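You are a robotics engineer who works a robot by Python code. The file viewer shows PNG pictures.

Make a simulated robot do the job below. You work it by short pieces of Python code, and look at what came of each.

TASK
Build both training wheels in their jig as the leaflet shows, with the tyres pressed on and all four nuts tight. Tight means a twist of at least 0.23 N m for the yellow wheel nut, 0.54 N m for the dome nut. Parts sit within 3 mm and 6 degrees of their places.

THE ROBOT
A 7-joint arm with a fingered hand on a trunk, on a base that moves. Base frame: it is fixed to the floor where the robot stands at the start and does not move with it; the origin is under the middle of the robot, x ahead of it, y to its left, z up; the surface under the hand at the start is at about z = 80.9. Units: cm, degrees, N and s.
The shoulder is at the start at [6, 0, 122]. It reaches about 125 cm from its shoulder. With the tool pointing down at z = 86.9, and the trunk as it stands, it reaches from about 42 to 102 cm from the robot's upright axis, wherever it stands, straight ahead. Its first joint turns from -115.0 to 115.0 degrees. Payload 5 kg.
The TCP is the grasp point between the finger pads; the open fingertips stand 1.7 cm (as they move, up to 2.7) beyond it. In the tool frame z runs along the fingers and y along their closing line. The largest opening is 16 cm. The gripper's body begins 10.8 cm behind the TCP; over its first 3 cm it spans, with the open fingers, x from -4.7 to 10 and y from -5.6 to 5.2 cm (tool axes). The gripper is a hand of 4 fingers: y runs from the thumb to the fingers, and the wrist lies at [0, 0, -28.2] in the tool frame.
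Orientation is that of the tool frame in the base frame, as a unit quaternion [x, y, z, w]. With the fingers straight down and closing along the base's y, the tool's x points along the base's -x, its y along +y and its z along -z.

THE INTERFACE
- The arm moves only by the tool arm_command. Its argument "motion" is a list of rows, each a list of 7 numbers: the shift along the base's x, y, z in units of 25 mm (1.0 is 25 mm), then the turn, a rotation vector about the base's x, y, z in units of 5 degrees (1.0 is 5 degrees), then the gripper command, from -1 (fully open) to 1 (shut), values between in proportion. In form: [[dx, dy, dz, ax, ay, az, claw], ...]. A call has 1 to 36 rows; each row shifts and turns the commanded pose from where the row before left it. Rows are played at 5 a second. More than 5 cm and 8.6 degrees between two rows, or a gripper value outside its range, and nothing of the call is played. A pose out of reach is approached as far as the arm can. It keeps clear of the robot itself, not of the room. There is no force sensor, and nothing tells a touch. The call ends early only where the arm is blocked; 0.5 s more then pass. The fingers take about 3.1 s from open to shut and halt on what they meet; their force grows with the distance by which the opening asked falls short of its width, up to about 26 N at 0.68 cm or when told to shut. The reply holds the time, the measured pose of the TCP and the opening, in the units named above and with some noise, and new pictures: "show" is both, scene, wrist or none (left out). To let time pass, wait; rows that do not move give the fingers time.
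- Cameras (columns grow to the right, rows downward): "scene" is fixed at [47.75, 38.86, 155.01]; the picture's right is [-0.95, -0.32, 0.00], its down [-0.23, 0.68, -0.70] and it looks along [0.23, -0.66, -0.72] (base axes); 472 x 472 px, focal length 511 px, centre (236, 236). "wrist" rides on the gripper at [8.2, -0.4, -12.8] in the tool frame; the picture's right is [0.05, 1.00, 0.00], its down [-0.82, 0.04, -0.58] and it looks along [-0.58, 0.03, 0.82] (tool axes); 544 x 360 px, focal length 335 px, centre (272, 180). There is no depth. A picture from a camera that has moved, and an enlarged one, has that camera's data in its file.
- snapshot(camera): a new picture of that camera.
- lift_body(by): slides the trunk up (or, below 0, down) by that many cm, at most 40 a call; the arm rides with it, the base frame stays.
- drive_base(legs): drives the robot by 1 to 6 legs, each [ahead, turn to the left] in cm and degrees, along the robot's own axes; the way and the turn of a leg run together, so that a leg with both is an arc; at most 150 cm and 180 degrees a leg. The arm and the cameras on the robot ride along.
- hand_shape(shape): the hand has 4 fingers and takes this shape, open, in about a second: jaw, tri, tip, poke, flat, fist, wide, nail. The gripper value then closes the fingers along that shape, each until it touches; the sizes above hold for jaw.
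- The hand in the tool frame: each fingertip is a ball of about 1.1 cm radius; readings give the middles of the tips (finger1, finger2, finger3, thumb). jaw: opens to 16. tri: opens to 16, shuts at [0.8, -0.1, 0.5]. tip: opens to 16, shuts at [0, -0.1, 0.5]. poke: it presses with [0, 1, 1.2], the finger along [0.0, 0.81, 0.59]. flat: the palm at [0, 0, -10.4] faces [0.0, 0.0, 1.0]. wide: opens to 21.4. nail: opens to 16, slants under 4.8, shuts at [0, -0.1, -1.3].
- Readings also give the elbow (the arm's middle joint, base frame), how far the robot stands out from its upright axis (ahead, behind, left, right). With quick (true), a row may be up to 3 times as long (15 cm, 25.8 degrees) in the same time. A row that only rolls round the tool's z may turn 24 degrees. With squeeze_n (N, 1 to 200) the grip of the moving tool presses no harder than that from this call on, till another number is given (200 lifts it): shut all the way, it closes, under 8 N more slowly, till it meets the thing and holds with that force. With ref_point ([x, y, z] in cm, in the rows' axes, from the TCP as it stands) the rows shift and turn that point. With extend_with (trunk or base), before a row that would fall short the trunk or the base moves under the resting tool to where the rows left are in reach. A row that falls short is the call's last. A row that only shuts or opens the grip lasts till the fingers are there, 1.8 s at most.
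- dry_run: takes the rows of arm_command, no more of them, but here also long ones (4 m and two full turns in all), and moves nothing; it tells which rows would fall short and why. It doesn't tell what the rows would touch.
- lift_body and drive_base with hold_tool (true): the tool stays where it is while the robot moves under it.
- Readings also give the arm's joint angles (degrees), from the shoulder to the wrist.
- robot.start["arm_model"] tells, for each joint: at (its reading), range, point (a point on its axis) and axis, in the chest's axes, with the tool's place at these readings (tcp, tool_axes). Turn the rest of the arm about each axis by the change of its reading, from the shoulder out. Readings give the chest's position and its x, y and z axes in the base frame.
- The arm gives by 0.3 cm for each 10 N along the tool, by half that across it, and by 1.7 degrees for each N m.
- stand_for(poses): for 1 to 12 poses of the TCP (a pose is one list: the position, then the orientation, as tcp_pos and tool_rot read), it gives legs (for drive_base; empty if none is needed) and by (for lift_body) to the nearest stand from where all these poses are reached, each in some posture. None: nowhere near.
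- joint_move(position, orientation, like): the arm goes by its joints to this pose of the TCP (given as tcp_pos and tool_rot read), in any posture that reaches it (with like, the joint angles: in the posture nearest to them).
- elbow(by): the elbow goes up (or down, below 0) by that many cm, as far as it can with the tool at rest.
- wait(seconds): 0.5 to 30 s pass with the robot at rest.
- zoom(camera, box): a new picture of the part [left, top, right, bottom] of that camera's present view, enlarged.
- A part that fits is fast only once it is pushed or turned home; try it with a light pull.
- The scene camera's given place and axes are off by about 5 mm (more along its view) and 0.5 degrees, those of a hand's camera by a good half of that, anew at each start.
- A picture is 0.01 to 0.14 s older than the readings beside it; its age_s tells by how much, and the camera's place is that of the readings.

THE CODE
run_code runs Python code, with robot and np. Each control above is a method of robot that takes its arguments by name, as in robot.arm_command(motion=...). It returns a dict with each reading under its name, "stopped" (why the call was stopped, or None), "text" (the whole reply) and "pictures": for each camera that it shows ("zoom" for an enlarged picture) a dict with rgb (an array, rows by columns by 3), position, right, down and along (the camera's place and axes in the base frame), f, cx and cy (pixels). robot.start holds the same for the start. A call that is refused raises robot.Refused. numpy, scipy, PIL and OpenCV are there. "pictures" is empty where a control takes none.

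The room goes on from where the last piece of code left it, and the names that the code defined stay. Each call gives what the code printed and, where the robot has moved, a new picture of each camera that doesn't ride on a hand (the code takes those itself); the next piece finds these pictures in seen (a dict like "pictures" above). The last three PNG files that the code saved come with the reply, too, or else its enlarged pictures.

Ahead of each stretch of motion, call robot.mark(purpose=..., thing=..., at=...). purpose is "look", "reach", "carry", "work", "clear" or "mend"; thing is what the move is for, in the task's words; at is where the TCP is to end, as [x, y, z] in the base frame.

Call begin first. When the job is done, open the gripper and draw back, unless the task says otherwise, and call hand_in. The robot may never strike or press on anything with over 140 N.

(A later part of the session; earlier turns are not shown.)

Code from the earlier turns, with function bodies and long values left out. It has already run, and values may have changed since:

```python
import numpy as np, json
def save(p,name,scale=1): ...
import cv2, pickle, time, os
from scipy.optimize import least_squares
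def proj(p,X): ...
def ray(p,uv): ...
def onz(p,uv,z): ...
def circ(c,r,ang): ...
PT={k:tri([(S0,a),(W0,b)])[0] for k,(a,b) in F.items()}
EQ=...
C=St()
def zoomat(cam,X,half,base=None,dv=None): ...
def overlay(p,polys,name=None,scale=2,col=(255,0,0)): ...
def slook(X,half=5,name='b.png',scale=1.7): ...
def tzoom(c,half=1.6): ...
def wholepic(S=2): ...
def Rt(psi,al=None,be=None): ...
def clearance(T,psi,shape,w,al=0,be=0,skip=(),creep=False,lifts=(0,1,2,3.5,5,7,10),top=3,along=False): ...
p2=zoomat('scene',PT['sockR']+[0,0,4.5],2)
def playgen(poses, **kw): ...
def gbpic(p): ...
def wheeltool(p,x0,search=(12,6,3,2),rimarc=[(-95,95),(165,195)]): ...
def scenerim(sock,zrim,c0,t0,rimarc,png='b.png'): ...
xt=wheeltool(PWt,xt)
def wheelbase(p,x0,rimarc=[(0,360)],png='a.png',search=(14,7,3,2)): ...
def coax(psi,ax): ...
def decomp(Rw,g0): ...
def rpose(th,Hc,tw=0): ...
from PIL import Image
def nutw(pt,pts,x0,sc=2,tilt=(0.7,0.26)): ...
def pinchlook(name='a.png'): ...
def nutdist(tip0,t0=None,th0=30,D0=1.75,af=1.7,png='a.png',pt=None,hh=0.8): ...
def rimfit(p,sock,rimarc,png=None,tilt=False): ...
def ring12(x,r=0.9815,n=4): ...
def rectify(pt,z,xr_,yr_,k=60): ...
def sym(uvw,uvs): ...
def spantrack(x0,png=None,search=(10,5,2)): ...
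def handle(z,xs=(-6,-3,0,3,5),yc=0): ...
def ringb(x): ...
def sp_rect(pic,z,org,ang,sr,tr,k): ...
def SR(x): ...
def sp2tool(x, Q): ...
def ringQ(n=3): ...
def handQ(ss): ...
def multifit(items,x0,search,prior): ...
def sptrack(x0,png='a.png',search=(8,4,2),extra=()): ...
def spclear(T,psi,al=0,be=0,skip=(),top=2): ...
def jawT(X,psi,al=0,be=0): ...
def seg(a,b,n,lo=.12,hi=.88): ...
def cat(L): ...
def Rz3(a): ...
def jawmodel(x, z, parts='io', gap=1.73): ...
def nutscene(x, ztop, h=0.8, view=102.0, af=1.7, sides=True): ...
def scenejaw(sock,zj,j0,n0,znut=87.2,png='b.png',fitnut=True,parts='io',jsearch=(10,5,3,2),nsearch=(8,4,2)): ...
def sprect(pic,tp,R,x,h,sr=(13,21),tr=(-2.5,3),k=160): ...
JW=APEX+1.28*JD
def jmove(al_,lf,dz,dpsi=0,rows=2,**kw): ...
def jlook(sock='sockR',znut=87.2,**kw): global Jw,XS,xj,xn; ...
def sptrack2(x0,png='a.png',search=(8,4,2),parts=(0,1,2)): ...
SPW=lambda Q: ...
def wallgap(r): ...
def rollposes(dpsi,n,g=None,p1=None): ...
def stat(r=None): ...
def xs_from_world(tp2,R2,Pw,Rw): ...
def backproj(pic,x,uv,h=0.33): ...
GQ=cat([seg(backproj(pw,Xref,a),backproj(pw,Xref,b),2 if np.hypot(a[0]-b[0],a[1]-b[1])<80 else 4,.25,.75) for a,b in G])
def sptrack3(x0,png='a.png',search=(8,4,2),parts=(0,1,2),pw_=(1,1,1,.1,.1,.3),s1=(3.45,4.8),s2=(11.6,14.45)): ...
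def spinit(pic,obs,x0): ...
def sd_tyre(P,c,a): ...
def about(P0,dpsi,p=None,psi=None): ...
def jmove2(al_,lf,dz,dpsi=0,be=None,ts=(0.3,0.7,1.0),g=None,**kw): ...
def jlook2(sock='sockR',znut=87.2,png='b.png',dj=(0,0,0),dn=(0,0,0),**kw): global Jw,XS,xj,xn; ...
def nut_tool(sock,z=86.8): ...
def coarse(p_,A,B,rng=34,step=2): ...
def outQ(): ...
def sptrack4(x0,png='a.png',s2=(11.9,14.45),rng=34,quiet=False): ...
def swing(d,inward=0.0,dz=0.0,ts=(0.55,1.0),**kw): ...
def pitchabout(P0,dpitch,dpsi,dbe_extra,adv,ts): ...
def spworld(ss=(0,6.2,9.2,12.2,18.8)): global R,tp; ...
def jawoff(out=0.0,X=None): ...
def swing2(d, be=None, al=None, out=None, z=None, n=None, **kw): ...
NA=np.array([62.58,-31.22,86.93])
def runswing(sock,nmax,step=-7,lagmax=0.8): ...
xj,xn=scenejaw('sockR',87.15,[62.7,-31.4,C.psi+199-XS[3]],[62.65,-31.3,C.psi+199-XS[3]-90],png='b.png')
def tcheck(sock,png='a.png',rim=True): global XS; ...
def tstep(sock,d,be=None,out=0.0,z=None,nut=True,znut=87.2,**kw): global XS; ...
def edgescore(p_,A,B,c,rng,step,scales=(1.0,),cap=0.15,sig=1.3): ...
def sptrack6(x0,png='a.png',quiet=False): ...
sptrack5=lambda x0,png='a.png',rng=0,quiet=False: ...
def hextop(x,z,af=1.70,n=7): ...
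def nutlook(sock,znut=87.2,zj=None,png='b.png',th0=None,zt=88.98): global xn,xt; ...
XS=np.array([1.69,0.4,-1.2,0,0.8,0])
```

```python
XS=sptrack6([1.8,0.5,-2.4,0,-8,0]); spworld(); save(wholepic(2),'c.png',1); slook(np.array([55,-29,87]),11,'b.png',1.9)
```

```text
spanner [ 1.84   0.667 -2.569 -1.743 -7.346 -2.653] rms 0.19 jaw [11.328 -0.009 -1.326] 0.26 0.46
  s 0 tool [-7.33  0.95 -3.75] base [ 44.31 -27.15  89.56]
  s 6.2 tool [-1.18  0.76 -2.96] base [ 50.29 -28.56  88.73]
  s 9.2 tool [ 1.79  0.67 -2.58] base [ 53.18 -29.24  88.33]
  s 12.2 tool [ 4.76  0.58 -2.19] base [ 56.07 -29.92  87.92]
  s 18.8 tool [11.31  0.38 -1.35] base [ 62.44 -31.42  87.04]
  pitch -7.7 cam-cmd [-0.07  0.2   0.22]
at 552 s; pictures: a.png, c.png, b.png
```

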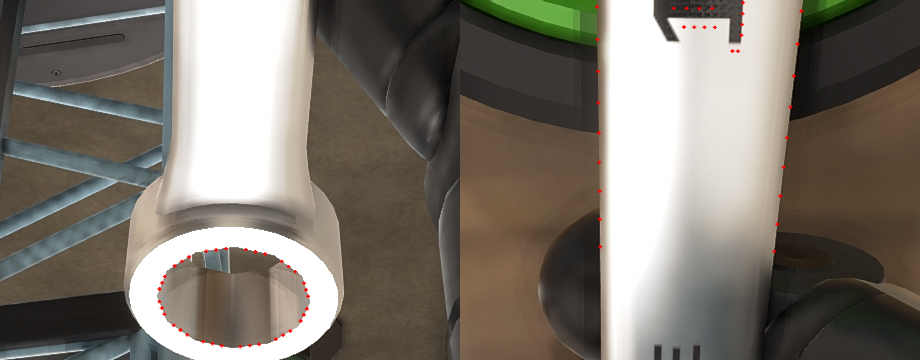

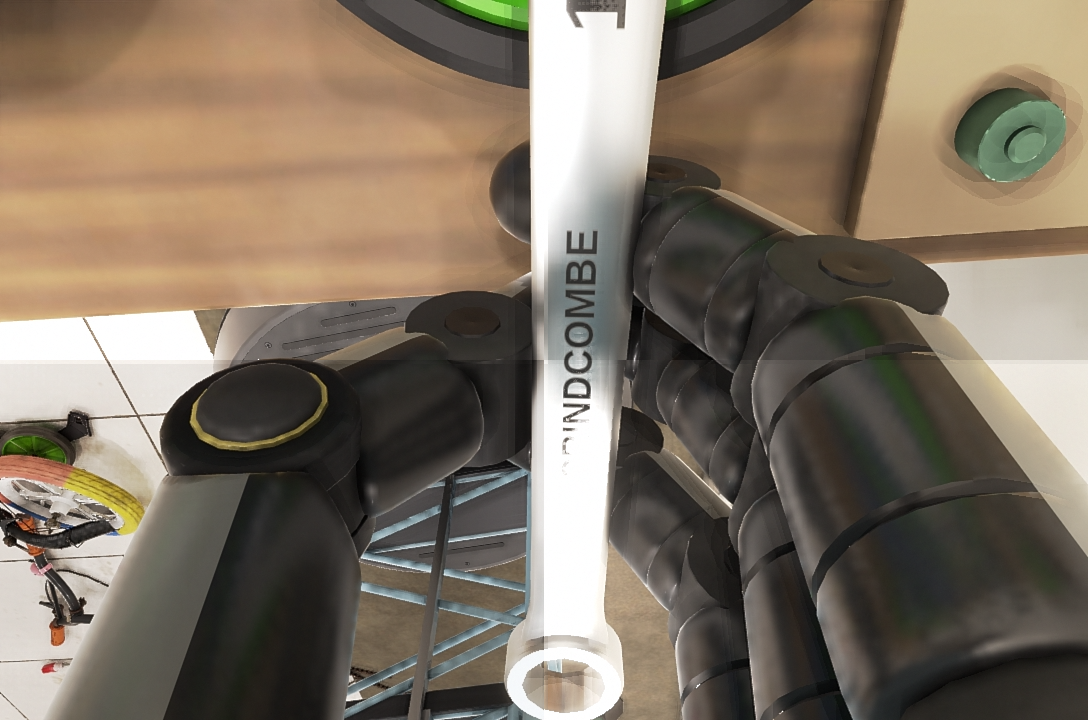

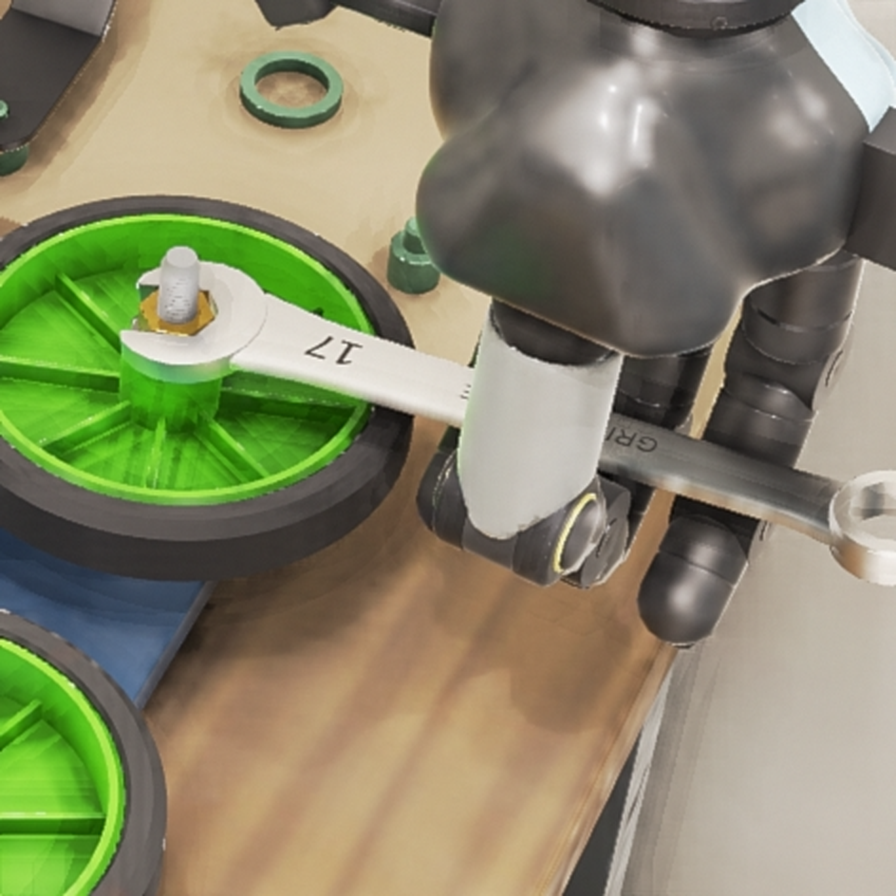

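```python
def tips_now():
    r=robot.snapshot(camera='wrist'); return r.get('fingertips')
o=tstep('sockR',-8,be=6.0,out=0.0,z=86.82); print(tips_now())
```

```text
t=553.1 cmd=[ 52.318 -26.918  84.317] psi=-202.8 err=[-0.048 -0.132  0.243] dpsi=-0.19 tilt=[-2.4  -5.47] w=0.0 j=[29.2, 41.7, -1.8, 125.8, 16.9, 6.8, 65.8] 
spanner [ 1.827  0.524 -1.99  -0.988 -3.913  0.413] rms 0.01 jaw [11.381 -0.028 -1.339] 0.39 0.5
  rim [11.123  0.033  0.007] nominal [11.102 -0.009 -0.033] 0.05 -> cmd frame [ 62.59 -31.27  85.48] cam frame [ 62.8  -31.12  85.67]
  tips y [-0.07  1.09 -0.14 -0.15] z [0.5  0.95 0.57 0.27] gap 36.2
  nut-JW [-0.12  0.06  0.05] pitch 2.1
  tip [ 62.707 -31.428] nut [ 62.685 -31.271 -95.364] 0.31 | hand jaw axis -7.5 nut flats -5.4 diff 2.1
None
at 553 s; pictures: scene, a.png, b.png
```

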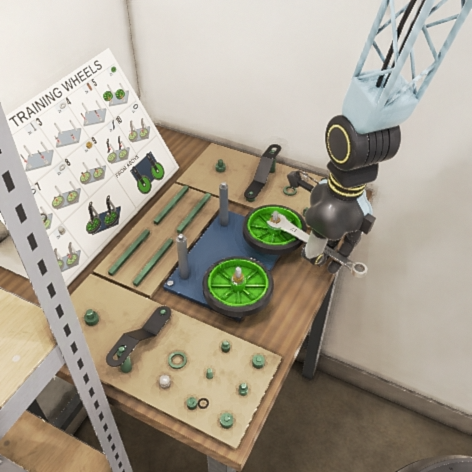

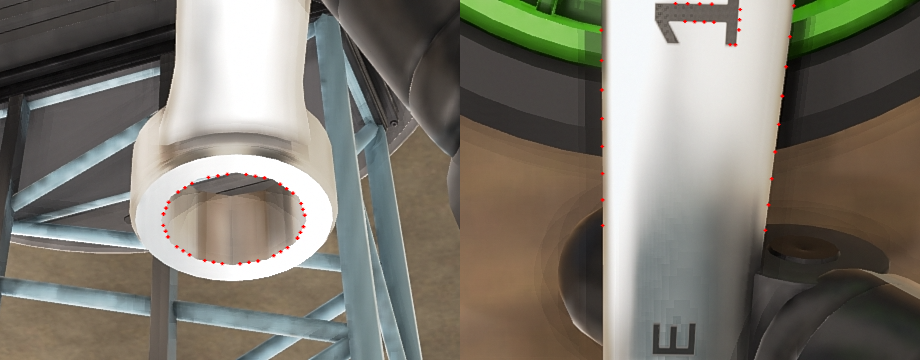

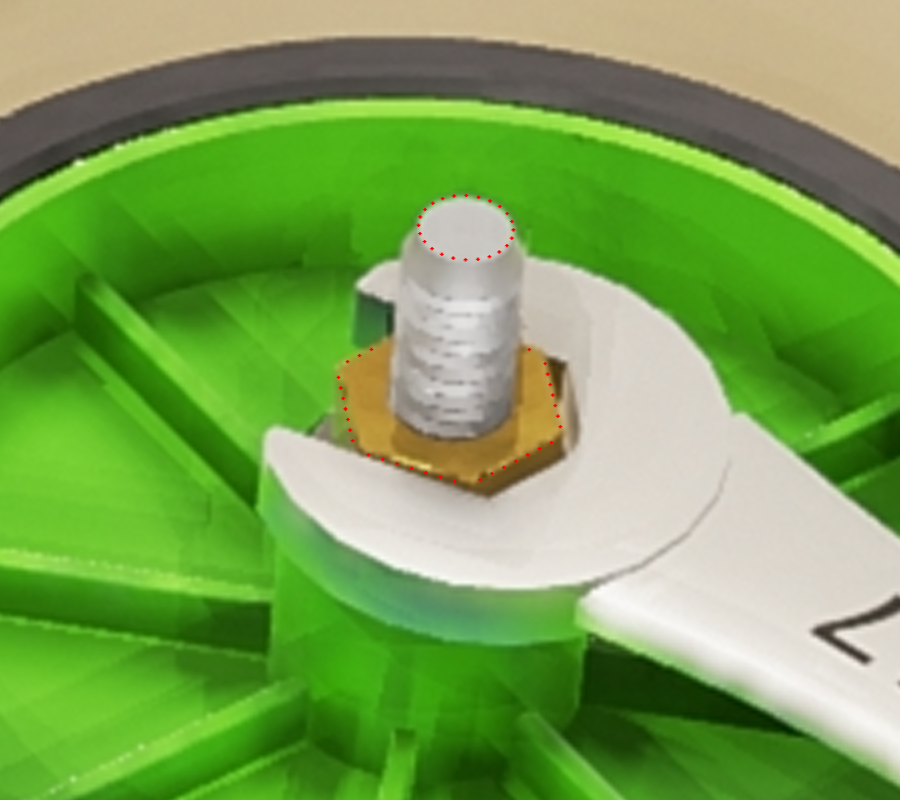

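```python
o=tstep('sockR',-8,be=5.0,out=0.0,z=86.82)
```

```text
t=553.9 cmd=[ 52.926 -25.5    84.494] psi=-210.8 err=[-0.116 -0.06   0.126] dpsi=0.02 tilt=[-2.37 -3.86] w=0.0 j=[24.1, 41.7, -5.3, 125.2, 21.3, 9.2, 72.0] 
spanner [ 1.354  0.521 -1.67  -0.544 -1.927 -1.934] rms 0.16 jaw [10.928  0.043 -1.335] 0.29 0.44
  rim [11.305  0.064 -0.328] nominal [11.178 -0.028 -0.044] 0.28 -> cmd frame [ 62.62 -31.35  85.81] cam frame [ 62.75 -31.25  85.98]
  tips y [-0.07  1.17  0.07 -0.21] z [0.5  1.07 0.51 0.28] gap 39.2
  nut-JW [ 0.49  0.02 -0.29] pitch 3.1
  tip [ 62.701 -31.432] nut [  62.673  -31.28  -102.476] 0.23 | hand jaw axis -15.5 nut flats -12.5 diff 3.0
at 554 s; pictures: scene, a.png, b.png
```

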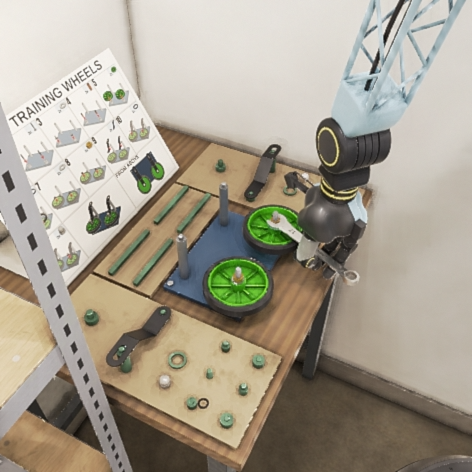

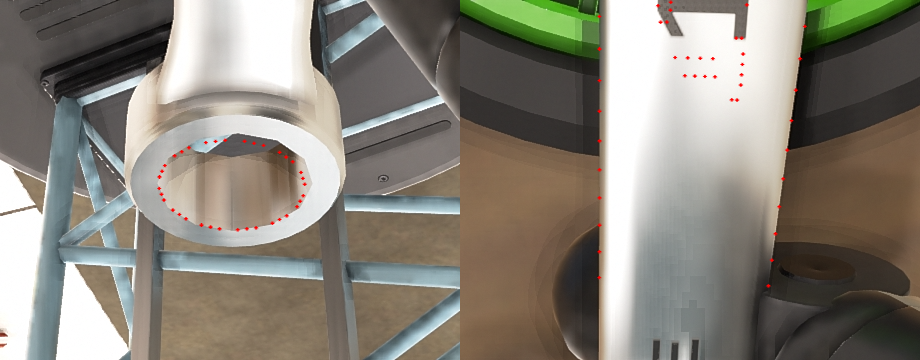

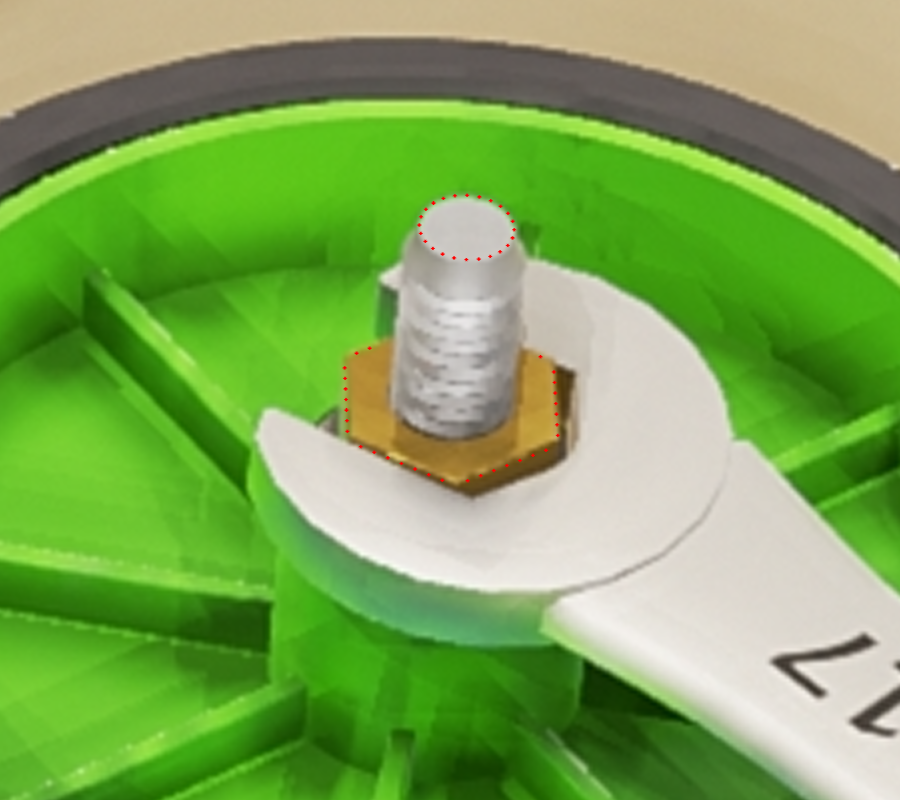

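```python
XS=np.array([1.86,0.52,-2.0,-0.9,-3.9,0])
def sptrack6(x0,png='a.png',quiet=False):
    x0=np.array(x0,float); x0[5]=np.clip(x0[5],-3,3); Q=cat([ringQ(),outQ()]); xin=x0.copy()
    HQ=cat([handQ(np.linspace(11.7,14.0,10)),GQ,EQ]) if 'EQ' in globals() else cat([handQ(np.linspace(11.7,14.0,10)),GQ])
    for it,(h1,h2,r1,r2) in enumerate([(4.0,3.0,110,50),(2.4,2.3,16,12)]):
        p1=tzoom(sp2tool(x0,(0,0,.55))[0],h1); p2=tzoom(sp2tool(x0,(12.9,0,0))[0],h2)
        c1=proj(p1,sp2tool(x0,(0,0,.55)))[0]; c2=proj(p2,sp2tool(x0,(13,0,.33)))[0]
        s1,d1,k1=edgescore(p1,sp2tool(x0,Q[0]),sp2tool(x0,Q[1]),c1,r1,2,(0.92,0.96,1,1.04,1.08) if it==0 else (1,))
        s2,d2,k2=edgescore(p2,sp2tool(x0,HQ[0]),sp2tool(x0,HQ[1]),c2,r2,2,(0.92,0.96,1,1.04,1.08) if it==0 else (1,),cap=0.6)
        dep=lambda p_,x,q:(sp2tool(x,q)[0]-p_['position'])@p_['along']
        o=least_squares(lambda x:np.r_[proj(p1,sp2tool(x,(0,0,.55)))[0]-c1-d1,proj(p2,sp2tool(x,(13,0,.33)))[0]-c2-d2,(dep(p2,x,(13,0,.33))-dep(p2,x0,(13,0,.33))/k2)*3,(x-x0)*[1,1,1,.1,.1,3]],x0); x0=o.x
    RQ=ringQ(); x1=x0.copy()
    items=[(p1,lambda x:(sp2tool(x,RQ[0]),sp2tool(x,RQ[1]))),(p2,lambda x:(sp2tool(x,HQ[0]),sp2tool(x,HQ[1])))]
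    x,rms=multifit(items,x1,(6,4,2),lambda x:(x-x1)*np.array([1,1,1,.1,.1,.05]))
    if not quiet: print('spanner',x.round(3),'rms',round(rms,2),'jaw',sp2tool(x,JW)[0].round(3),round(s1,2),round(s2,2))
    if png: Image.fromarray(np.hstack([overlay(p_,[m(x)[0]],None,1)[:,40:500] for p_,m in items])).save(png)
    return x
XS=sptrack6(XS); print(GQ[0].round(2))
p2=tzoom(sp2tool(XS,(10.6,0,0.3))[0],1.4); save(p2,'b.png',2)
```

```text
Traceback (most recent call last):
  File "code346", line 18, in <module>
    XS=sptrack6(XS); print(GQ[0].round(2))
  File "code346", line 4, in sptrack6
    HQ=cat([handQ(np.linspace(11.7,14.0,10)),GQ,EQ]) if 'EQ' in globals() else cat([handQ(np.linspace(11.7,14.0,10)),GQ])
       ~~~^^^^^^^^^^^^^^^^^^^^^^^^^^^^^^^^^^^^^^^^^^
  File "code277", line 3, in cat
    def cat(L): return np.vstack([l[0] for l in L]),np.vstack([l[1] for l in L])
                       ~~~~~~~~~^^^^^^^^^^^^^^^^^^^
ValueError: all the input array dimensions except for the concatenation axis must match exactly, but along dimension 1, the array at index 0 has size 3 and the array at index 2 has size 2
at 554 s; pictures: none, as the robot has not moved
```

```python
EGL=[]
def sptrack6(x0,png='a.png',quiet=False):
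    x0=np.array(x0,float); x0[5]=np.clip(x0[5],-3,3); Q=cat([ringQ(),outQ()]); xin=x0.copy()
    HQ=cat([handQ(np.linspace(11.7,14.0,10)),GQ]+EGL); sc_=12.7
    for it,(h1,h2,r1,r2) in enumerate([(4.0,3.0,110,50),(2.4,2.3,16,12)]):
        p1=tzoom(sp2tool(x0,(0,0,.55))[0],h1); p2=tzoom(sp2tool(x0,(sc_,0,0))[0],h2)
        c1=proj(p1,sp2tool(x0,(0,0,.55)))[0]; c2=proj(p2,sp2tool(x0,(sc_,0,.33)))[0]
        s1,d1,k1=edgescore(p1,sp2tool(x0,Q[0]),sp2tool(x0,Q[1]),c1,r1,2,(0.92,0.96,1,1.04,1.08) if it==0 else (1,))
        s2,d2,k2=edgescore(p2,sp2tool(x0,HQ[0]),sp2tool(x0,HQ[1]),c2,r2,2,(0.92,0.96,1,1.04,1.08) if it==0 else (1,),cap=0.6)
        dep=lambda p_,x,q:(sp2tool(x,q)[0]-p_['position'])@p_['along']
        o=least_squares(lambda x:np.r_[proj(p1,sp2tool(x,(0,0,.55)))[0]-c1-d1,proj(p2,sp2tool(x,(sc_,0,.33)))[0]-c2-d2,(dep(p2,x,(sc_,0,.33))-dep(p2,x0,(sc_,0,.33))/k2)*3,(x-x0)*[1,1,1,.1,.1,3]],x0); x0=o.x
    RQ=ringQ(); x1=x0.copy()
    items=[(p1,lambda x:(sp2tool(x,RQ[0]),sp2tool(x,RQ[1]))),(p2,lambda x:(sp2tool(x,HQ[0]),sp2tool(x,HQ[1])))]
    x,rms=multifit(items,x1,(6,4,2),lambda x:(x-x1)*np.array([1,1,1,.1,.1,.05]))
    if not quiet: print('spanner',x.round(3),'rms',round(rms,2),'jaw',sp2tool(x,JW)[0].round(3),round(s1,2),round(s2,2))
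    if png: Image.fromarray(np.hstack([overlay(p_,[m(x)[0]],None,1)[:,40:500] for p_,m in items])).save(png)
    return x
XS=sptrack6(XS); print(GQ[0].round(2))
p2=tzoom(sp2tool(XS,(10.6,0,0.3))[0],1.4); save(p2,'b.png',2)
```

```text
spanner [ 1.916  0.508 -1.875 -0.544 -2.704  0.442] rms 0.05 jaw [11.486  0.029 -1.426] 0.38 0.47
[[14.36 -0.32  0.33]
 [14.36 -0.37  0.33]
 [14.23 -0.4   0.33]
 [14.13 -0.4   0.33]
 [14.04 -0.4   0.33]
 [13.95 -0.4   0.33]
 [13.82 -0.38  0.33]
 [13.82 -0.33  0.33]
 [14.17  0.24  0.33]
 [14.17  0.12  0.33]
 [14.17  0.    0.33]
 [14.17 -0.11  0.33]
 [14.02 -0.15  0.33]
 [14.01 -0.05  0.33]
 [14.01  0.04  0.33]
 [14.01  0.14  0.33]
 [14.87  0.43  0.33]
 [14.78  0.43  0.33]
 [14.69  0.43  0.33]
 [14.6   0.43  0.33]
 [14.46  0.34  0.33]
 [14.46  0.4   0.33]
 [14.71 -0.39  0.33]
 [14.64 -0.39  0.33]
 [14.76  0.32  0.33]
 [14.69  0.32  0.33]
 [14.63  0.31  0.33]
 [14.56  0.31  0.33]]
at 554 s; pictures: a.png, b.png
```

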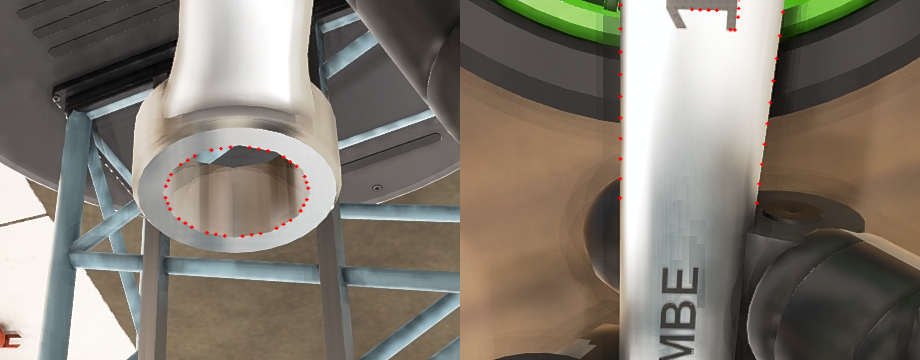

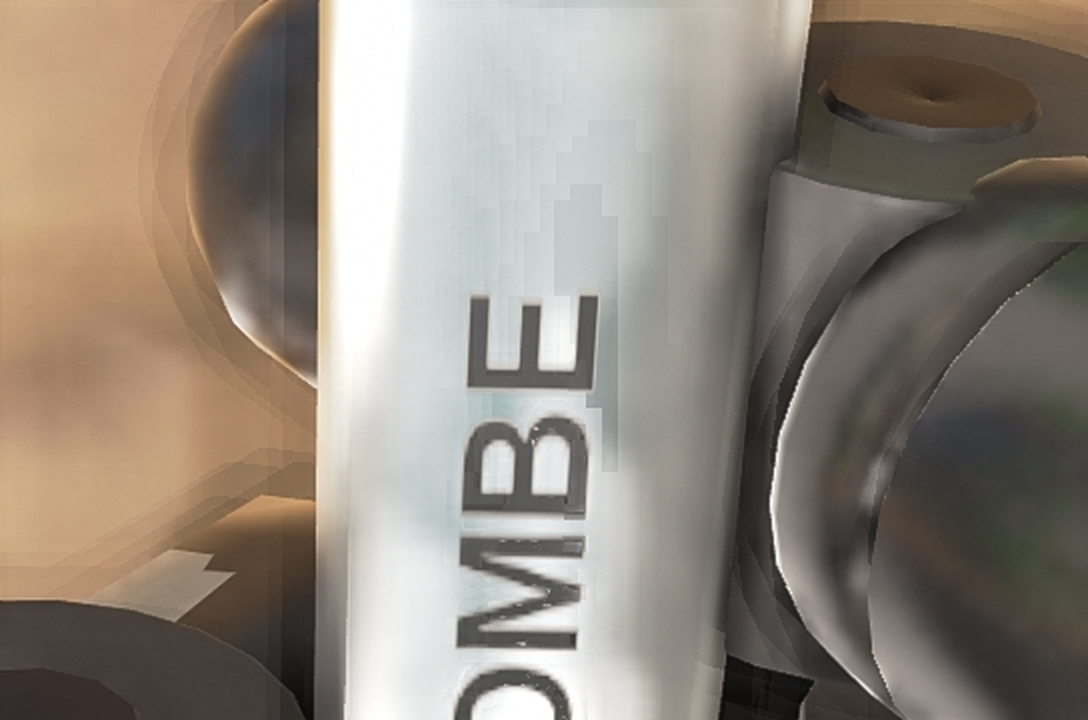

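```python
def tosp(pic,uv,h,X=None):
    X=XS if X is None else X; o=sp2tool(X,(0,0,0))[0]; Rm=np.stack([sp2tool(X,e)[0]-o for e in np.eye(3)],1)
    c=Rm.T@(pic['position']-o); d=Rm.T@np.ravel(ray(pic,np.array(uv,float))); return c+d*(h-c[2])/d[2]
S_=[((475,388),(588,390),6),((471,302),(468,380),4),((598,302),(593,382),4),((468,514),(578,518),5),((466,537),(578,540),5),((474,296),(486,296),2),((583,296),(595,296),2),((492,368),(518,368),2),((542,368),(572,368),2)]
EGL=[seg(tosp(p2,np.array(a)/2,.26),tosp(p2,np.array(b)/2,.26),n) for a,b,n in S_]
print(cat(EGL)[0].round(2)[[0,5,6,9]])
o=tstep('sockR',-8,be=4.0,out=0.0,z=86.82)
```

```text
[[10.46  0.22  0.26]
 [10.47 -0.12  0.26]
 [10.78  0.31  0.26]
 [10.53  0.31  0.26]]
t=554.9 cmd=[ 53.745 -24.081  84.597] psi=-218.8 err=[0.055 0.061 0.013] dpsi=-0.15 tilt=[-2.59 -3.21] w=0.0 j=[19.3, 42.0, -8.3, 124.8, 25.7, 10.5, 78.5] 
spanner [ 2.001  0.493 -1.902 -0.259 -2.514  0.021] rms 0.11 jaw [11.574  0.062 -1.482] 0.36 0.56
  rim [11.376  0.12  -0.128] nominal [11.305  0.029 -0.129] 0.13 -> cmd frame [ 62.58 -31.33  85.52] cam frame [ 62.55 -31.2   85.58]
  tips y [-0.07  1.17  0.07 -0.21] z [0.5  1.07 0.51 0.28] gap 41.7
  nut-JW [-0.11  0.06  0.06] pitch 1.5
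  tip [ 62.703 -31.428] nut [  62.646  -31.258 -110.334] 0.33 | hand jaw axis -23.5 nut flats -20.3 diff 3.2
at 555 s; pictures: scene, a.png, b.png
```

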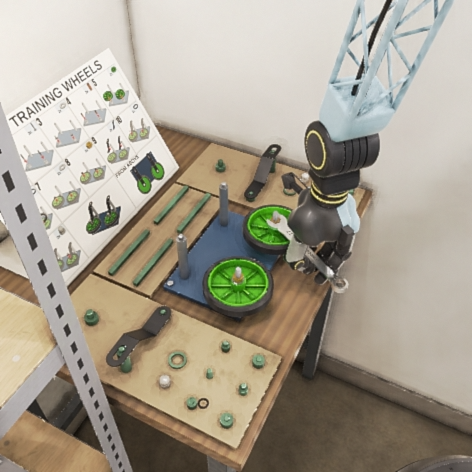

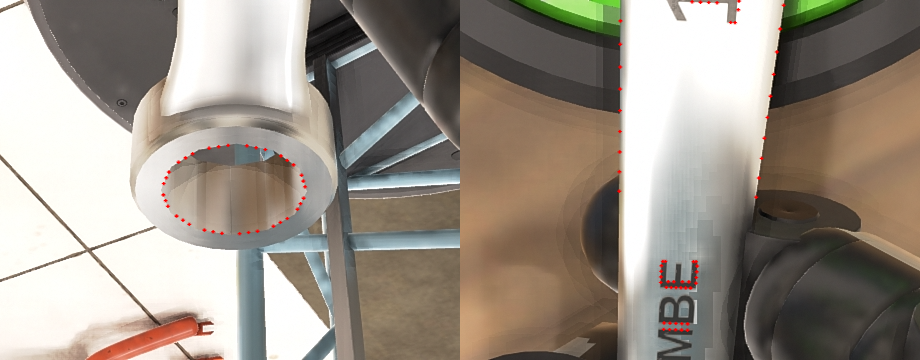

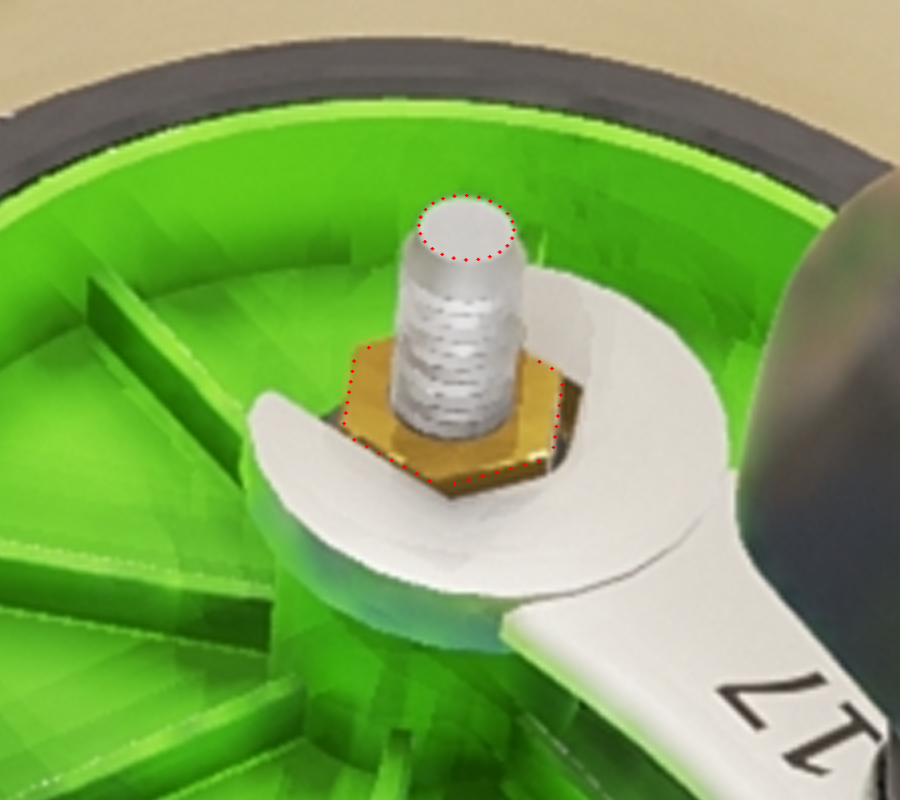

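```python
r=swing2(1.5,be=3.5,out=0.75,z=86.9,n=3)
o=tcheck('sockR'); nutlook('sockR',th0=-110)
```

```text
t=556.0 cmd=[ 52.802 -23.949  84.702] psi=-217.3 err=[-0.112 -0.051  0.078] dpsi=-0.16 tilt=[-2.15 -2.78] w=0.0 j=[20.1, 41.5, -7.9, 125.6, 25.0, 10.7, 77.2] 
spanner [ 2.373  0.472 -1.529 -0.185 -1.079  0.631] rms 0.12 jaw [11.955  0.053 -1.352] 0.34 0.46
  rim [12.049 -0.297  0.326] nominal [12.122 -0.14  -0.073] 0.24 -> cmd frame [ 62.64 -31.07  85.12] cam frame [ 62.59 -30.9   85.26]
  tips y [-0.03  0.93  0.15 -0.4 ] z [0.54 0.95 0.5  0.33] gap 41.5
  tip [ 62.701 -31.437] nut [  62.648  -31.254 -108.959] 0.43 | hand jaw axis -22.0 nut flats -19.0 diff 3.0
at 556 s; pictures: scene, a.png, b.png
```

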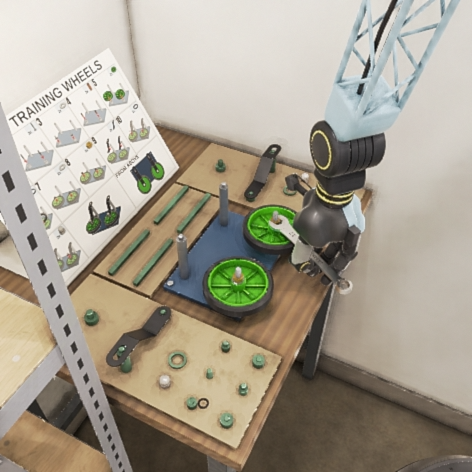

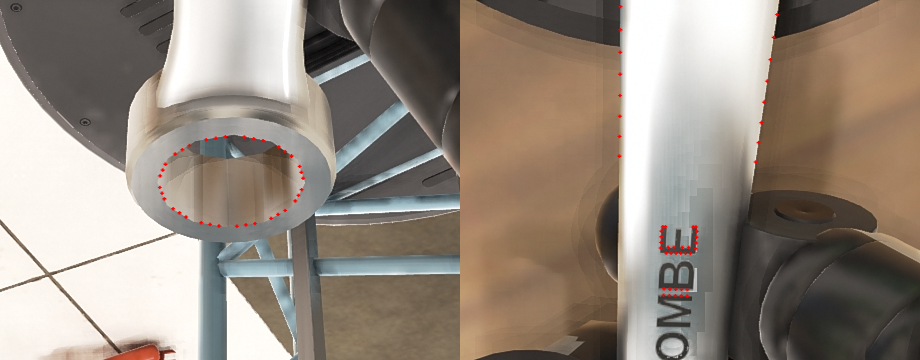

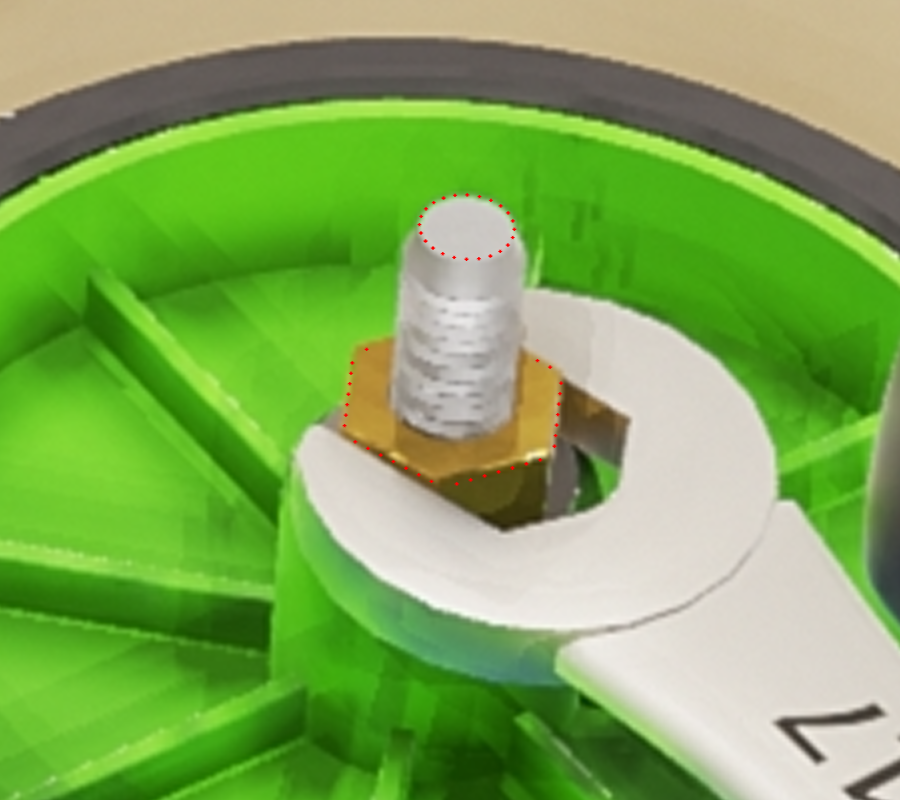

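```python
def swing3(d,off1,be=None,al=None,z=None,n=4,ease=True,**kw):
    # off1: where the bolt axis (at jaw height) is to lie in the tool frame at the end
    be=C.be if be is None else be; al=C.al if al is None else al
    off0=Rt(C.psi).T@(NA-C.p); off1=off0 if off1 is None else np.array(off1,float); P1=np.r_[NA[:2],NA[2] if z is None else z]; gen=[]
    wt=np.ones(n)
    if ease and n>=4: wt[0]=.55; wt[-1]=.45
    for t in np.cumsum(wt)/wt.sum():
        psi=C.psi+d*t; b=C.be+(be-C.be)*t; a=C.al+(al-C.al)*t
        gen.append((NA+(P1-NA)*t-Rt(psi,a,b)@(off0+(off1-off0)*t),psi,a,b,C.g))
    r=playgen(gen,**kw); NA[:]=P1; return r
print(Rt(C.psi).T@(NA-C.p))
off=np.array([10.72,0.08,-1.4])
T=np.r_[NA[:2],86.85]-Rt(-224,0,1.5)@off; print(clearance(T,-224,'jaw',0,0,1.5,skip=('yL','yR')))
r=swing3(-6.7,off,be=1.5,z=86.85,n=14)
o=tcheck('sockR'); nutlook('sockR',th0=-116)
```

```text
[12.296 -0.14  -1.45 ]
[(0.46, 'wheelR', 'outer'), (2.21, 'wheelL', 'thumb'), (4.53, 'plate', 'outer')]
t=559.0 cmd=[ 54.952 -23.745  85.17 ] psi=-224.0 err=[-0.012 -0.105  0.14 ] dpsi=-0.06 tilt=[-0.94 -1.1 ] w=0.0 j=[16.8, 42.3, -10.7, 121.8, 24.6, 16.5, 85.9] 
spanner [ 1.741  0.345 -2.465 -0.207  1.694  0.144] rms 0.28 jaw [11.32  -0.077 -2.749] 0.3 0.37
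  rim [10.803  0.171 -0.071] nominal [10.595  0.08  -0.07 ] 0.01 -> cmd frame [ 62.67 -31.43  85.53] cam frame [ 62.57 -31.24  85.59]
  tips y [ 0.12  0.84  0.15 -0.59] z [0.62 0.94 0.5  0.39] gap 43.4
  tip [ 62.758 -31.444] nut [  62.751  -31.251 -114.889] 0.47 | hand jaw axis -28.7 nut flats -24.9 diff 3.8
at 559 s; pictures: scene, a.png, b.png
```

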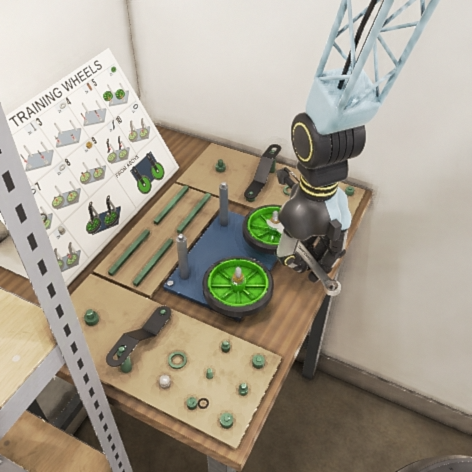

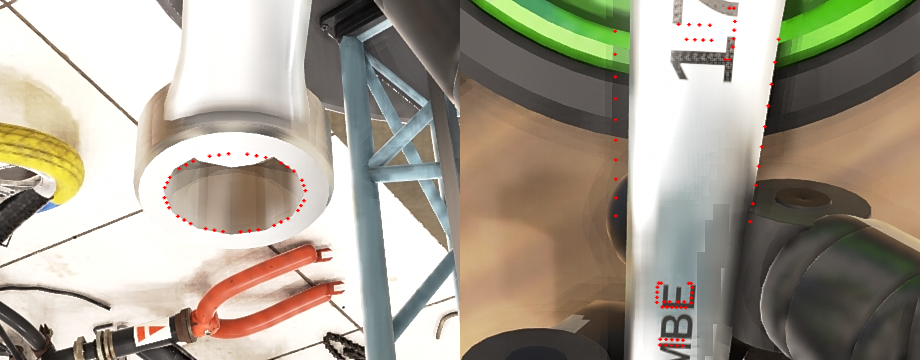

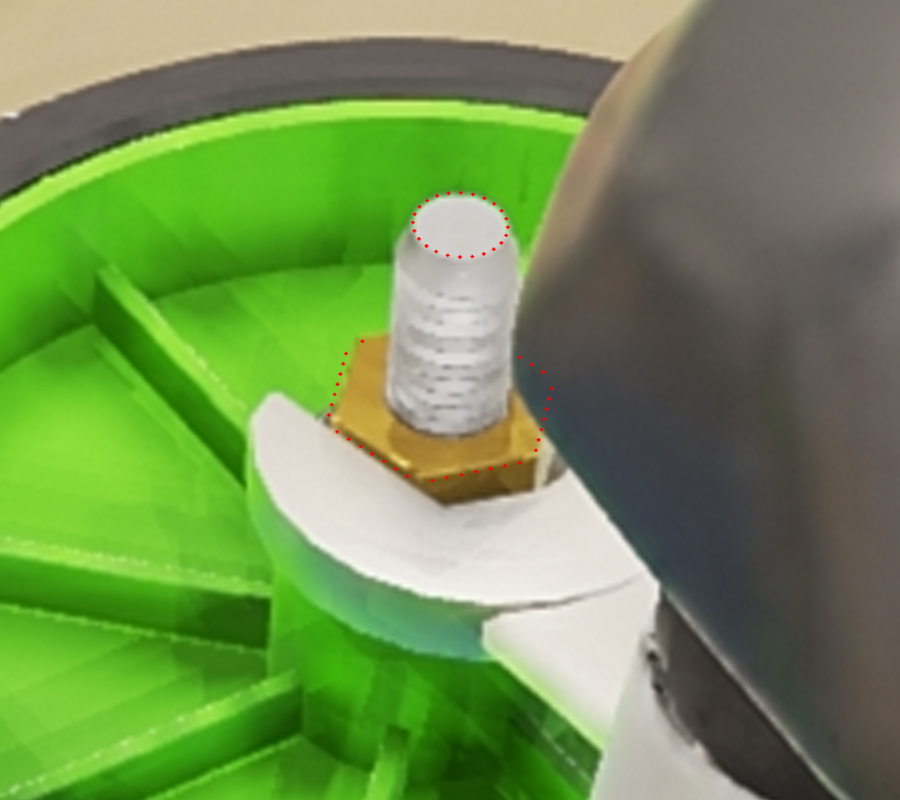

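```python
XS=sptrack6([1.2,0.45,-1.45,0,0,0]); spworld(); save(wholepic(2),'c.png',1)
```

```text
spanner [ 1.258  0.46  -1.635  0.401 -1.555 -0.587] rms 0.17 jaw [10.842  0.14  -1.371] 0.31 0.62
  s 0 tool [-7.99  0.4  -1.89] base [ 48.88 -18.31  86.94]
  s 6.2 tool [-1.79  0.44 -1.72] base [ 53.3  -22.65  86.93]
  s 9.2 tool [ 1.21  0.46 -1.64] base [ 55.44 -24.75  86.92]
  s 12.2 tool [ 4.21  0.48 -1.56] base [ 57.59 -26.85  86.91]
  s 18.8 tool [10.8   0.53 -1.38] base [ 62.3  -31.47  86.89]
  pitch -0.1 cam-cmd [-0.03  0.14  0.08]
at 559 s; pictures: a.png, c.png
```

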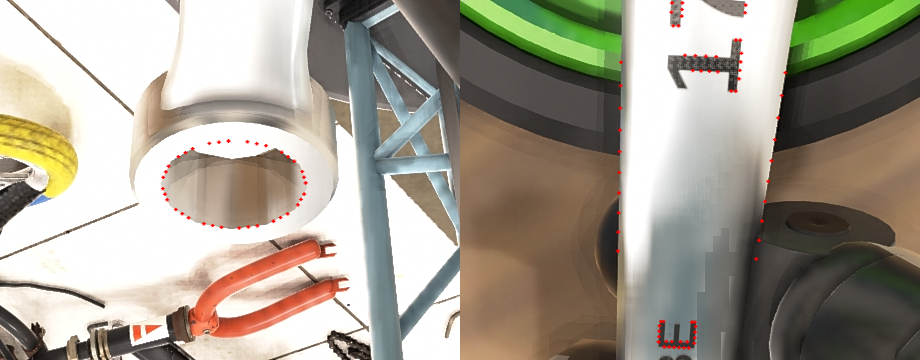

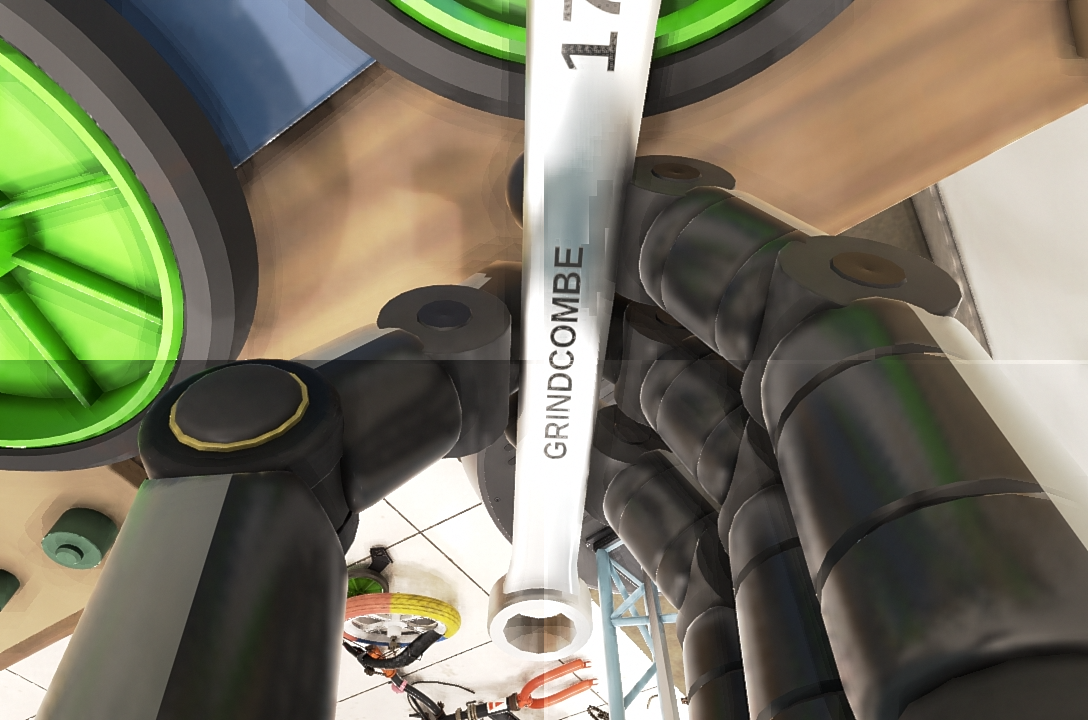

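```python
def genabout(keys):
    # keys: (psi, be, z, off) with off = bolt axis in the tool frame
    return [(np.r_[NA[:2],z]-Rt(psi,C.al,be)@np.array(off),psi,C.al,be,C.g) for psi,be,z,off in keys]
off0=Rt(C.psi).T@(NA-C.p); a=np.radians(15.3-XS[3]); ax=np.array([np.cos(a),-np.sin(a),0]); print(off0,jawoff(1)-jawoff(0),ax)
p0=C.psi
keys=[(p0+1.5,1.5,86.86,off0),(p0+3,1.6,86.9,off0+ax*.1),(p0+3,1.8,86.95,off0+ax*.6),(p0+3,2.0,86.97,off0+ax*1.1)]
r=playgen(genabout(keys)); NA[2]=86.97
o=tcheck('sockR'); slook(np.r_[PT['sockR'][:2],87.2],3,'b.png',2)
```

```text
[10.72  0.08 -1.4 ] [ 0.966 -0.257  0.029] [ 0.966 -0.257  0.   ]
t=560.2 cmd=[ 53.595 -23.681  85.16 ] psi=-221.0 err=[-0.085 -0.059 -0.13 ] dpsi=0.03 tilt=[-1.35 -1.33] w=0.0 j=[18.1, 41.7, -9.6, 123.8, 23.6, 14.3, 83.2] 
spanner [ 1.237  0.391 -1.721  0.805 -2.284 -0.741] rms 0.21 jaw [10.818  0.138 -1.334] 0.37 0.63
  rim [11.603 -0.239  0.197] nominal [11.642 -0.203  0.049] 0.47 -> cmd frame [ 62.58 -31.17  85.37] cam frame [ 62.54 -31.1   85.47]
  tips y [ 0.12  0.84  0.1  -0.59] z [0.62 0.94 0.52 0.39] gap 42.7
at 560 s; pictures: scene, a.png, b.png
```

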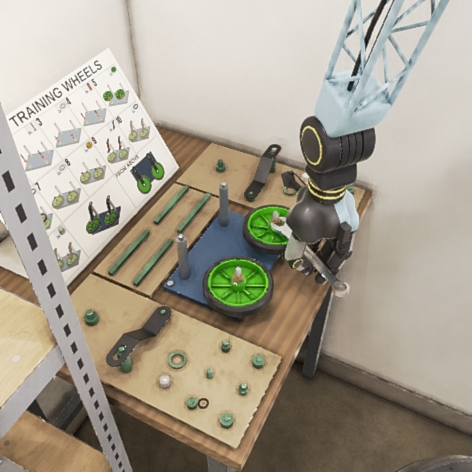

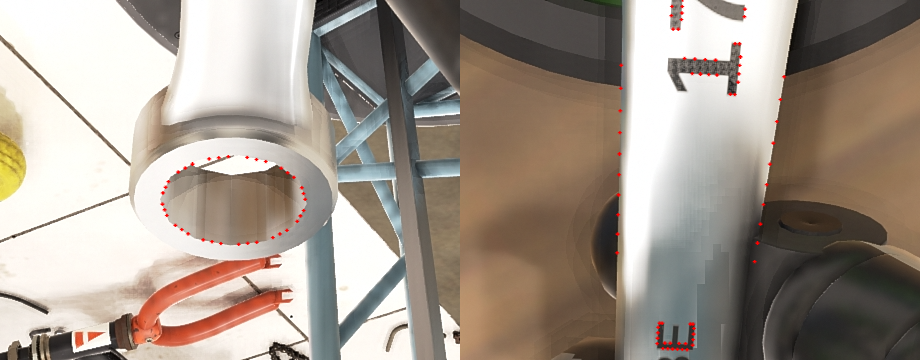

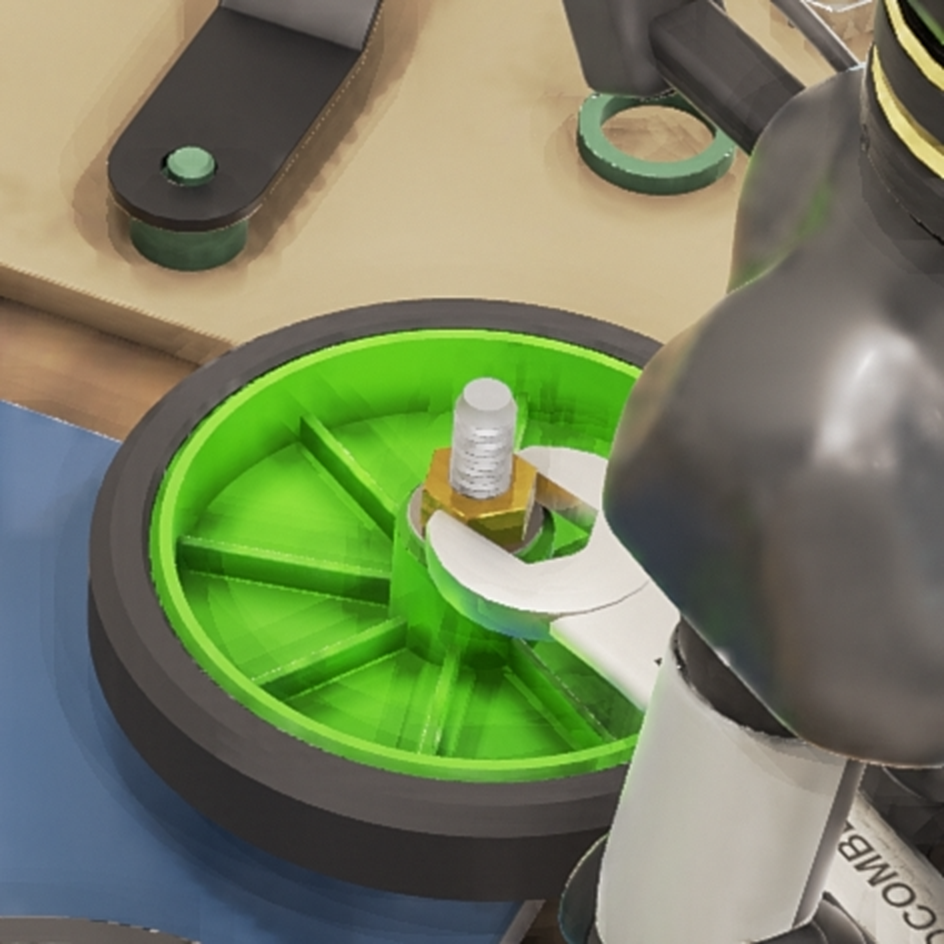

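```python
off1=Rt(C.psi).T@(NA-C.p); off2=jawoff(1.95); print(off1,off2); off2[2]=off1[2]
for ps in range(-220,-95,10):
    T=np.r_[NA[:2],86.95]-Rt(ps,0,2)@off2; print(ps,T.round(2),clearance(T-[0,0,.35],ps,'jaw',0,0,2,skip=('yL','yR'))[:2], spclear(T,ps,0,2,('yL','yR'))[:2])
```

```text
[11.783 -0.203 -1.4  ] [12.704 -0.35  -1.253]
-220 [ 52.67 -23.36  85.11] [(2.46, 'wheelR', 'outer'), (3.56, 'wheelL', 'thumb')] [(0.03, 'wheelR', 'sp12'), (3.02, 'socks', 'sp12')]
-210 [ 51.45 -25.2   85.11] [(2.46, 'wheelR', 'outer'), (5.56, 'wheelL', 'thumb')] [(0.03, 'wheelR', 'sp12'), (3.02, 'socks', 'sp12')]
-200 [ 50.58 -27.22  85.11] [(2.45, 'wheelR', 'outer'), (6.9, 'plate', 'outer')] [(-0.22, 'wheelR', 'sp12'), (3.02, 'socks', 'sp12')]
-190 [ 50.06 -29.37  85.11] [(2.44, 'wheelR', 'outer'), (6.61, 'pgR3', 'outer')] [(-0.32, 'wheelR', 'sp12'), (3.02, 'socks', 'sp12')]
-180 [ 49.93 -31.57  85.11] [(2.42, 'wheelR', 'outer'), (5.2, 'pgR3', 'outer')] [(-0.18, 'wheelR', 'sp12'), (3.02, 'socks', 'sp12')]
-170 [ 50.19 -33.76  85.11] [(2.41, 'wheelR', 'outer'), (3.79, 'pgR3', 'mid')] [(0.08, 'wheelR', 'sp12'), (3.02, 'socks', 'sp12')]
-160 [ 50.81 -35.87  85.11] [(2.17, 'pgR3', 'mid'), (2.39, 'wheelR', 'outer')] [(-0.13, 'wheelR', 'sp12'), (3.02, 'socks', 'sp12')]
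-150 [ 51.8  -37.85  85.11] [(0.89, 'pgR3', 'mid'), (2.37, 'wheelR', 'outer')] [(-0.36, 'wheelR', 'sp12'), (3.02, 'socks', 'sp12')]
-140 [ 53.12 -39.62  85.11] [(0.84, 'pgR3', 'mid'), (1.82, 'pgR1', 'outer')] [(-0.37, 'wheelR', 'sp12'), (3.02, 'socks', 'sp12')]
-130 [ 54.72 -41.13  85.11] [(0.7, 'pgR1', 'outer'), (0.85, 'pgR3', 'thumb')] [(-0.14, 'wheelR', 'sp12'), (3.02, 'socks', 'sp12')]
-120 [ 56.56 -42.35  85.11] [(0.38, 'pgR1', 'outer'), (0.68, 'slpR', 'outer')] [(-0.03, 'wheelR', 'sp12'), (3.02, 'socks', 'sp12')]
-110 [ 58.58 -43.22  85.11] [(0.23, 'slpR', 'outer'), (0.5, 'pgR1', 'thumb')] [(-0.35, 'wheelR', 'sp12'), (3.02, 'socks', 'sp12')]
-100 [ 60.73 -43.74  85.11] [(1.07, 'pgR1', 'thumb'), (1.68, 'ringR', 'outer')] [(-0.49, 'wheelR', 'sp12'), (3.02, 'socks', 'sp12')]
at 560 s; pictures: none, as the robot has not moved
```

```python
p0=C.psi; keys=[(p0,2.0,86.97,off1+(off2-off1)*.55),(p0,2.0,86.98,off2)]
wt=np.r_[.3,.6,.85,np.ones(15),.8,.5,.25]; keys+=[(p0+120*t,2.0,86.98,off2) for t in np.cumsum(wt)/wt.sum()]
robot.mark(purpose='work',thing='yellow nut',at=[60.6,-43.7,85.1])
r=playgen(genabout(keys)); NA[2]=86.98; stat()
XS=sptrack6(XS); spworld()
a=C.psi+195.3-XS[3]; c=PT['sockR'][:2]; j0=np.r_[np.array([62.69,-31.38])-1.9*np.array([np.cos(np.radians(a)),np.sin(np.radians(a))]),a]
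nutlook('sockR',th0=-116.5+120,png=None); xj,_=scenejaw('sockR',87.2,j0,xn,fitnut=False,parts='iov')
```

```text
t=565.3 cmd=[ 60.512 -43.702  85.137] psi=-101.0 err=[-0.012  0.062 -0.057] dpsi=-0.29 tilt=[ 1.99 -0.44] w=0.0 j=[54.0, 53.6, 20.3, 95.7, -25.1, 36.4, -9.2] 
  elbow [32.42, -33.41, 148.32] wall gap 20.2 chest [0.11, -0.09, 122.03] out [66.9, 31.0, 35.0, 50.8]
spanner [ 1.068  0.382 -1.272 -2.143 -1.223  3.727] rms 0.45 jaw [10.63  -0.363 -1.092] 0.2 0.4
  s 0 tool [-8.17  0.73 -1.47] base [ 59.48 -51.93  86.44]
  s 6.2 tool [-1.98  0.5  -1.34] base [ 60.47 -45.8   86.5 ]
  s 9.2 tool [ 1.02  0.38 -1.27] base [ 60.94 -42.84  86.54]
  s 12.2 tool [ 4.02  0.27 -1.21] base [ 61.42 -39.88  86.57]
  s 18.8 tool [10.61  0.03 -1.07] base [ 62.47 -33.37  86.64]
  pitch 0.6 cam-cmd [-0.14 -0.02  0.09]
  tip [ 61.819 -30.553] nut [ 62.164 -30.345   1.02 ] 0.27 | hand jaw axis 94.3 nut flats 91.0 diff -3.3
jaw [ 62.831 -32.736  62.626] 0.38 nut [ 62.164 -30.345   1.02 ] 0 | nut in jaw frame (along, left) [1.817 1.692] angle 28.4
at 565 s; pictures: scene, a.png, b.png
```

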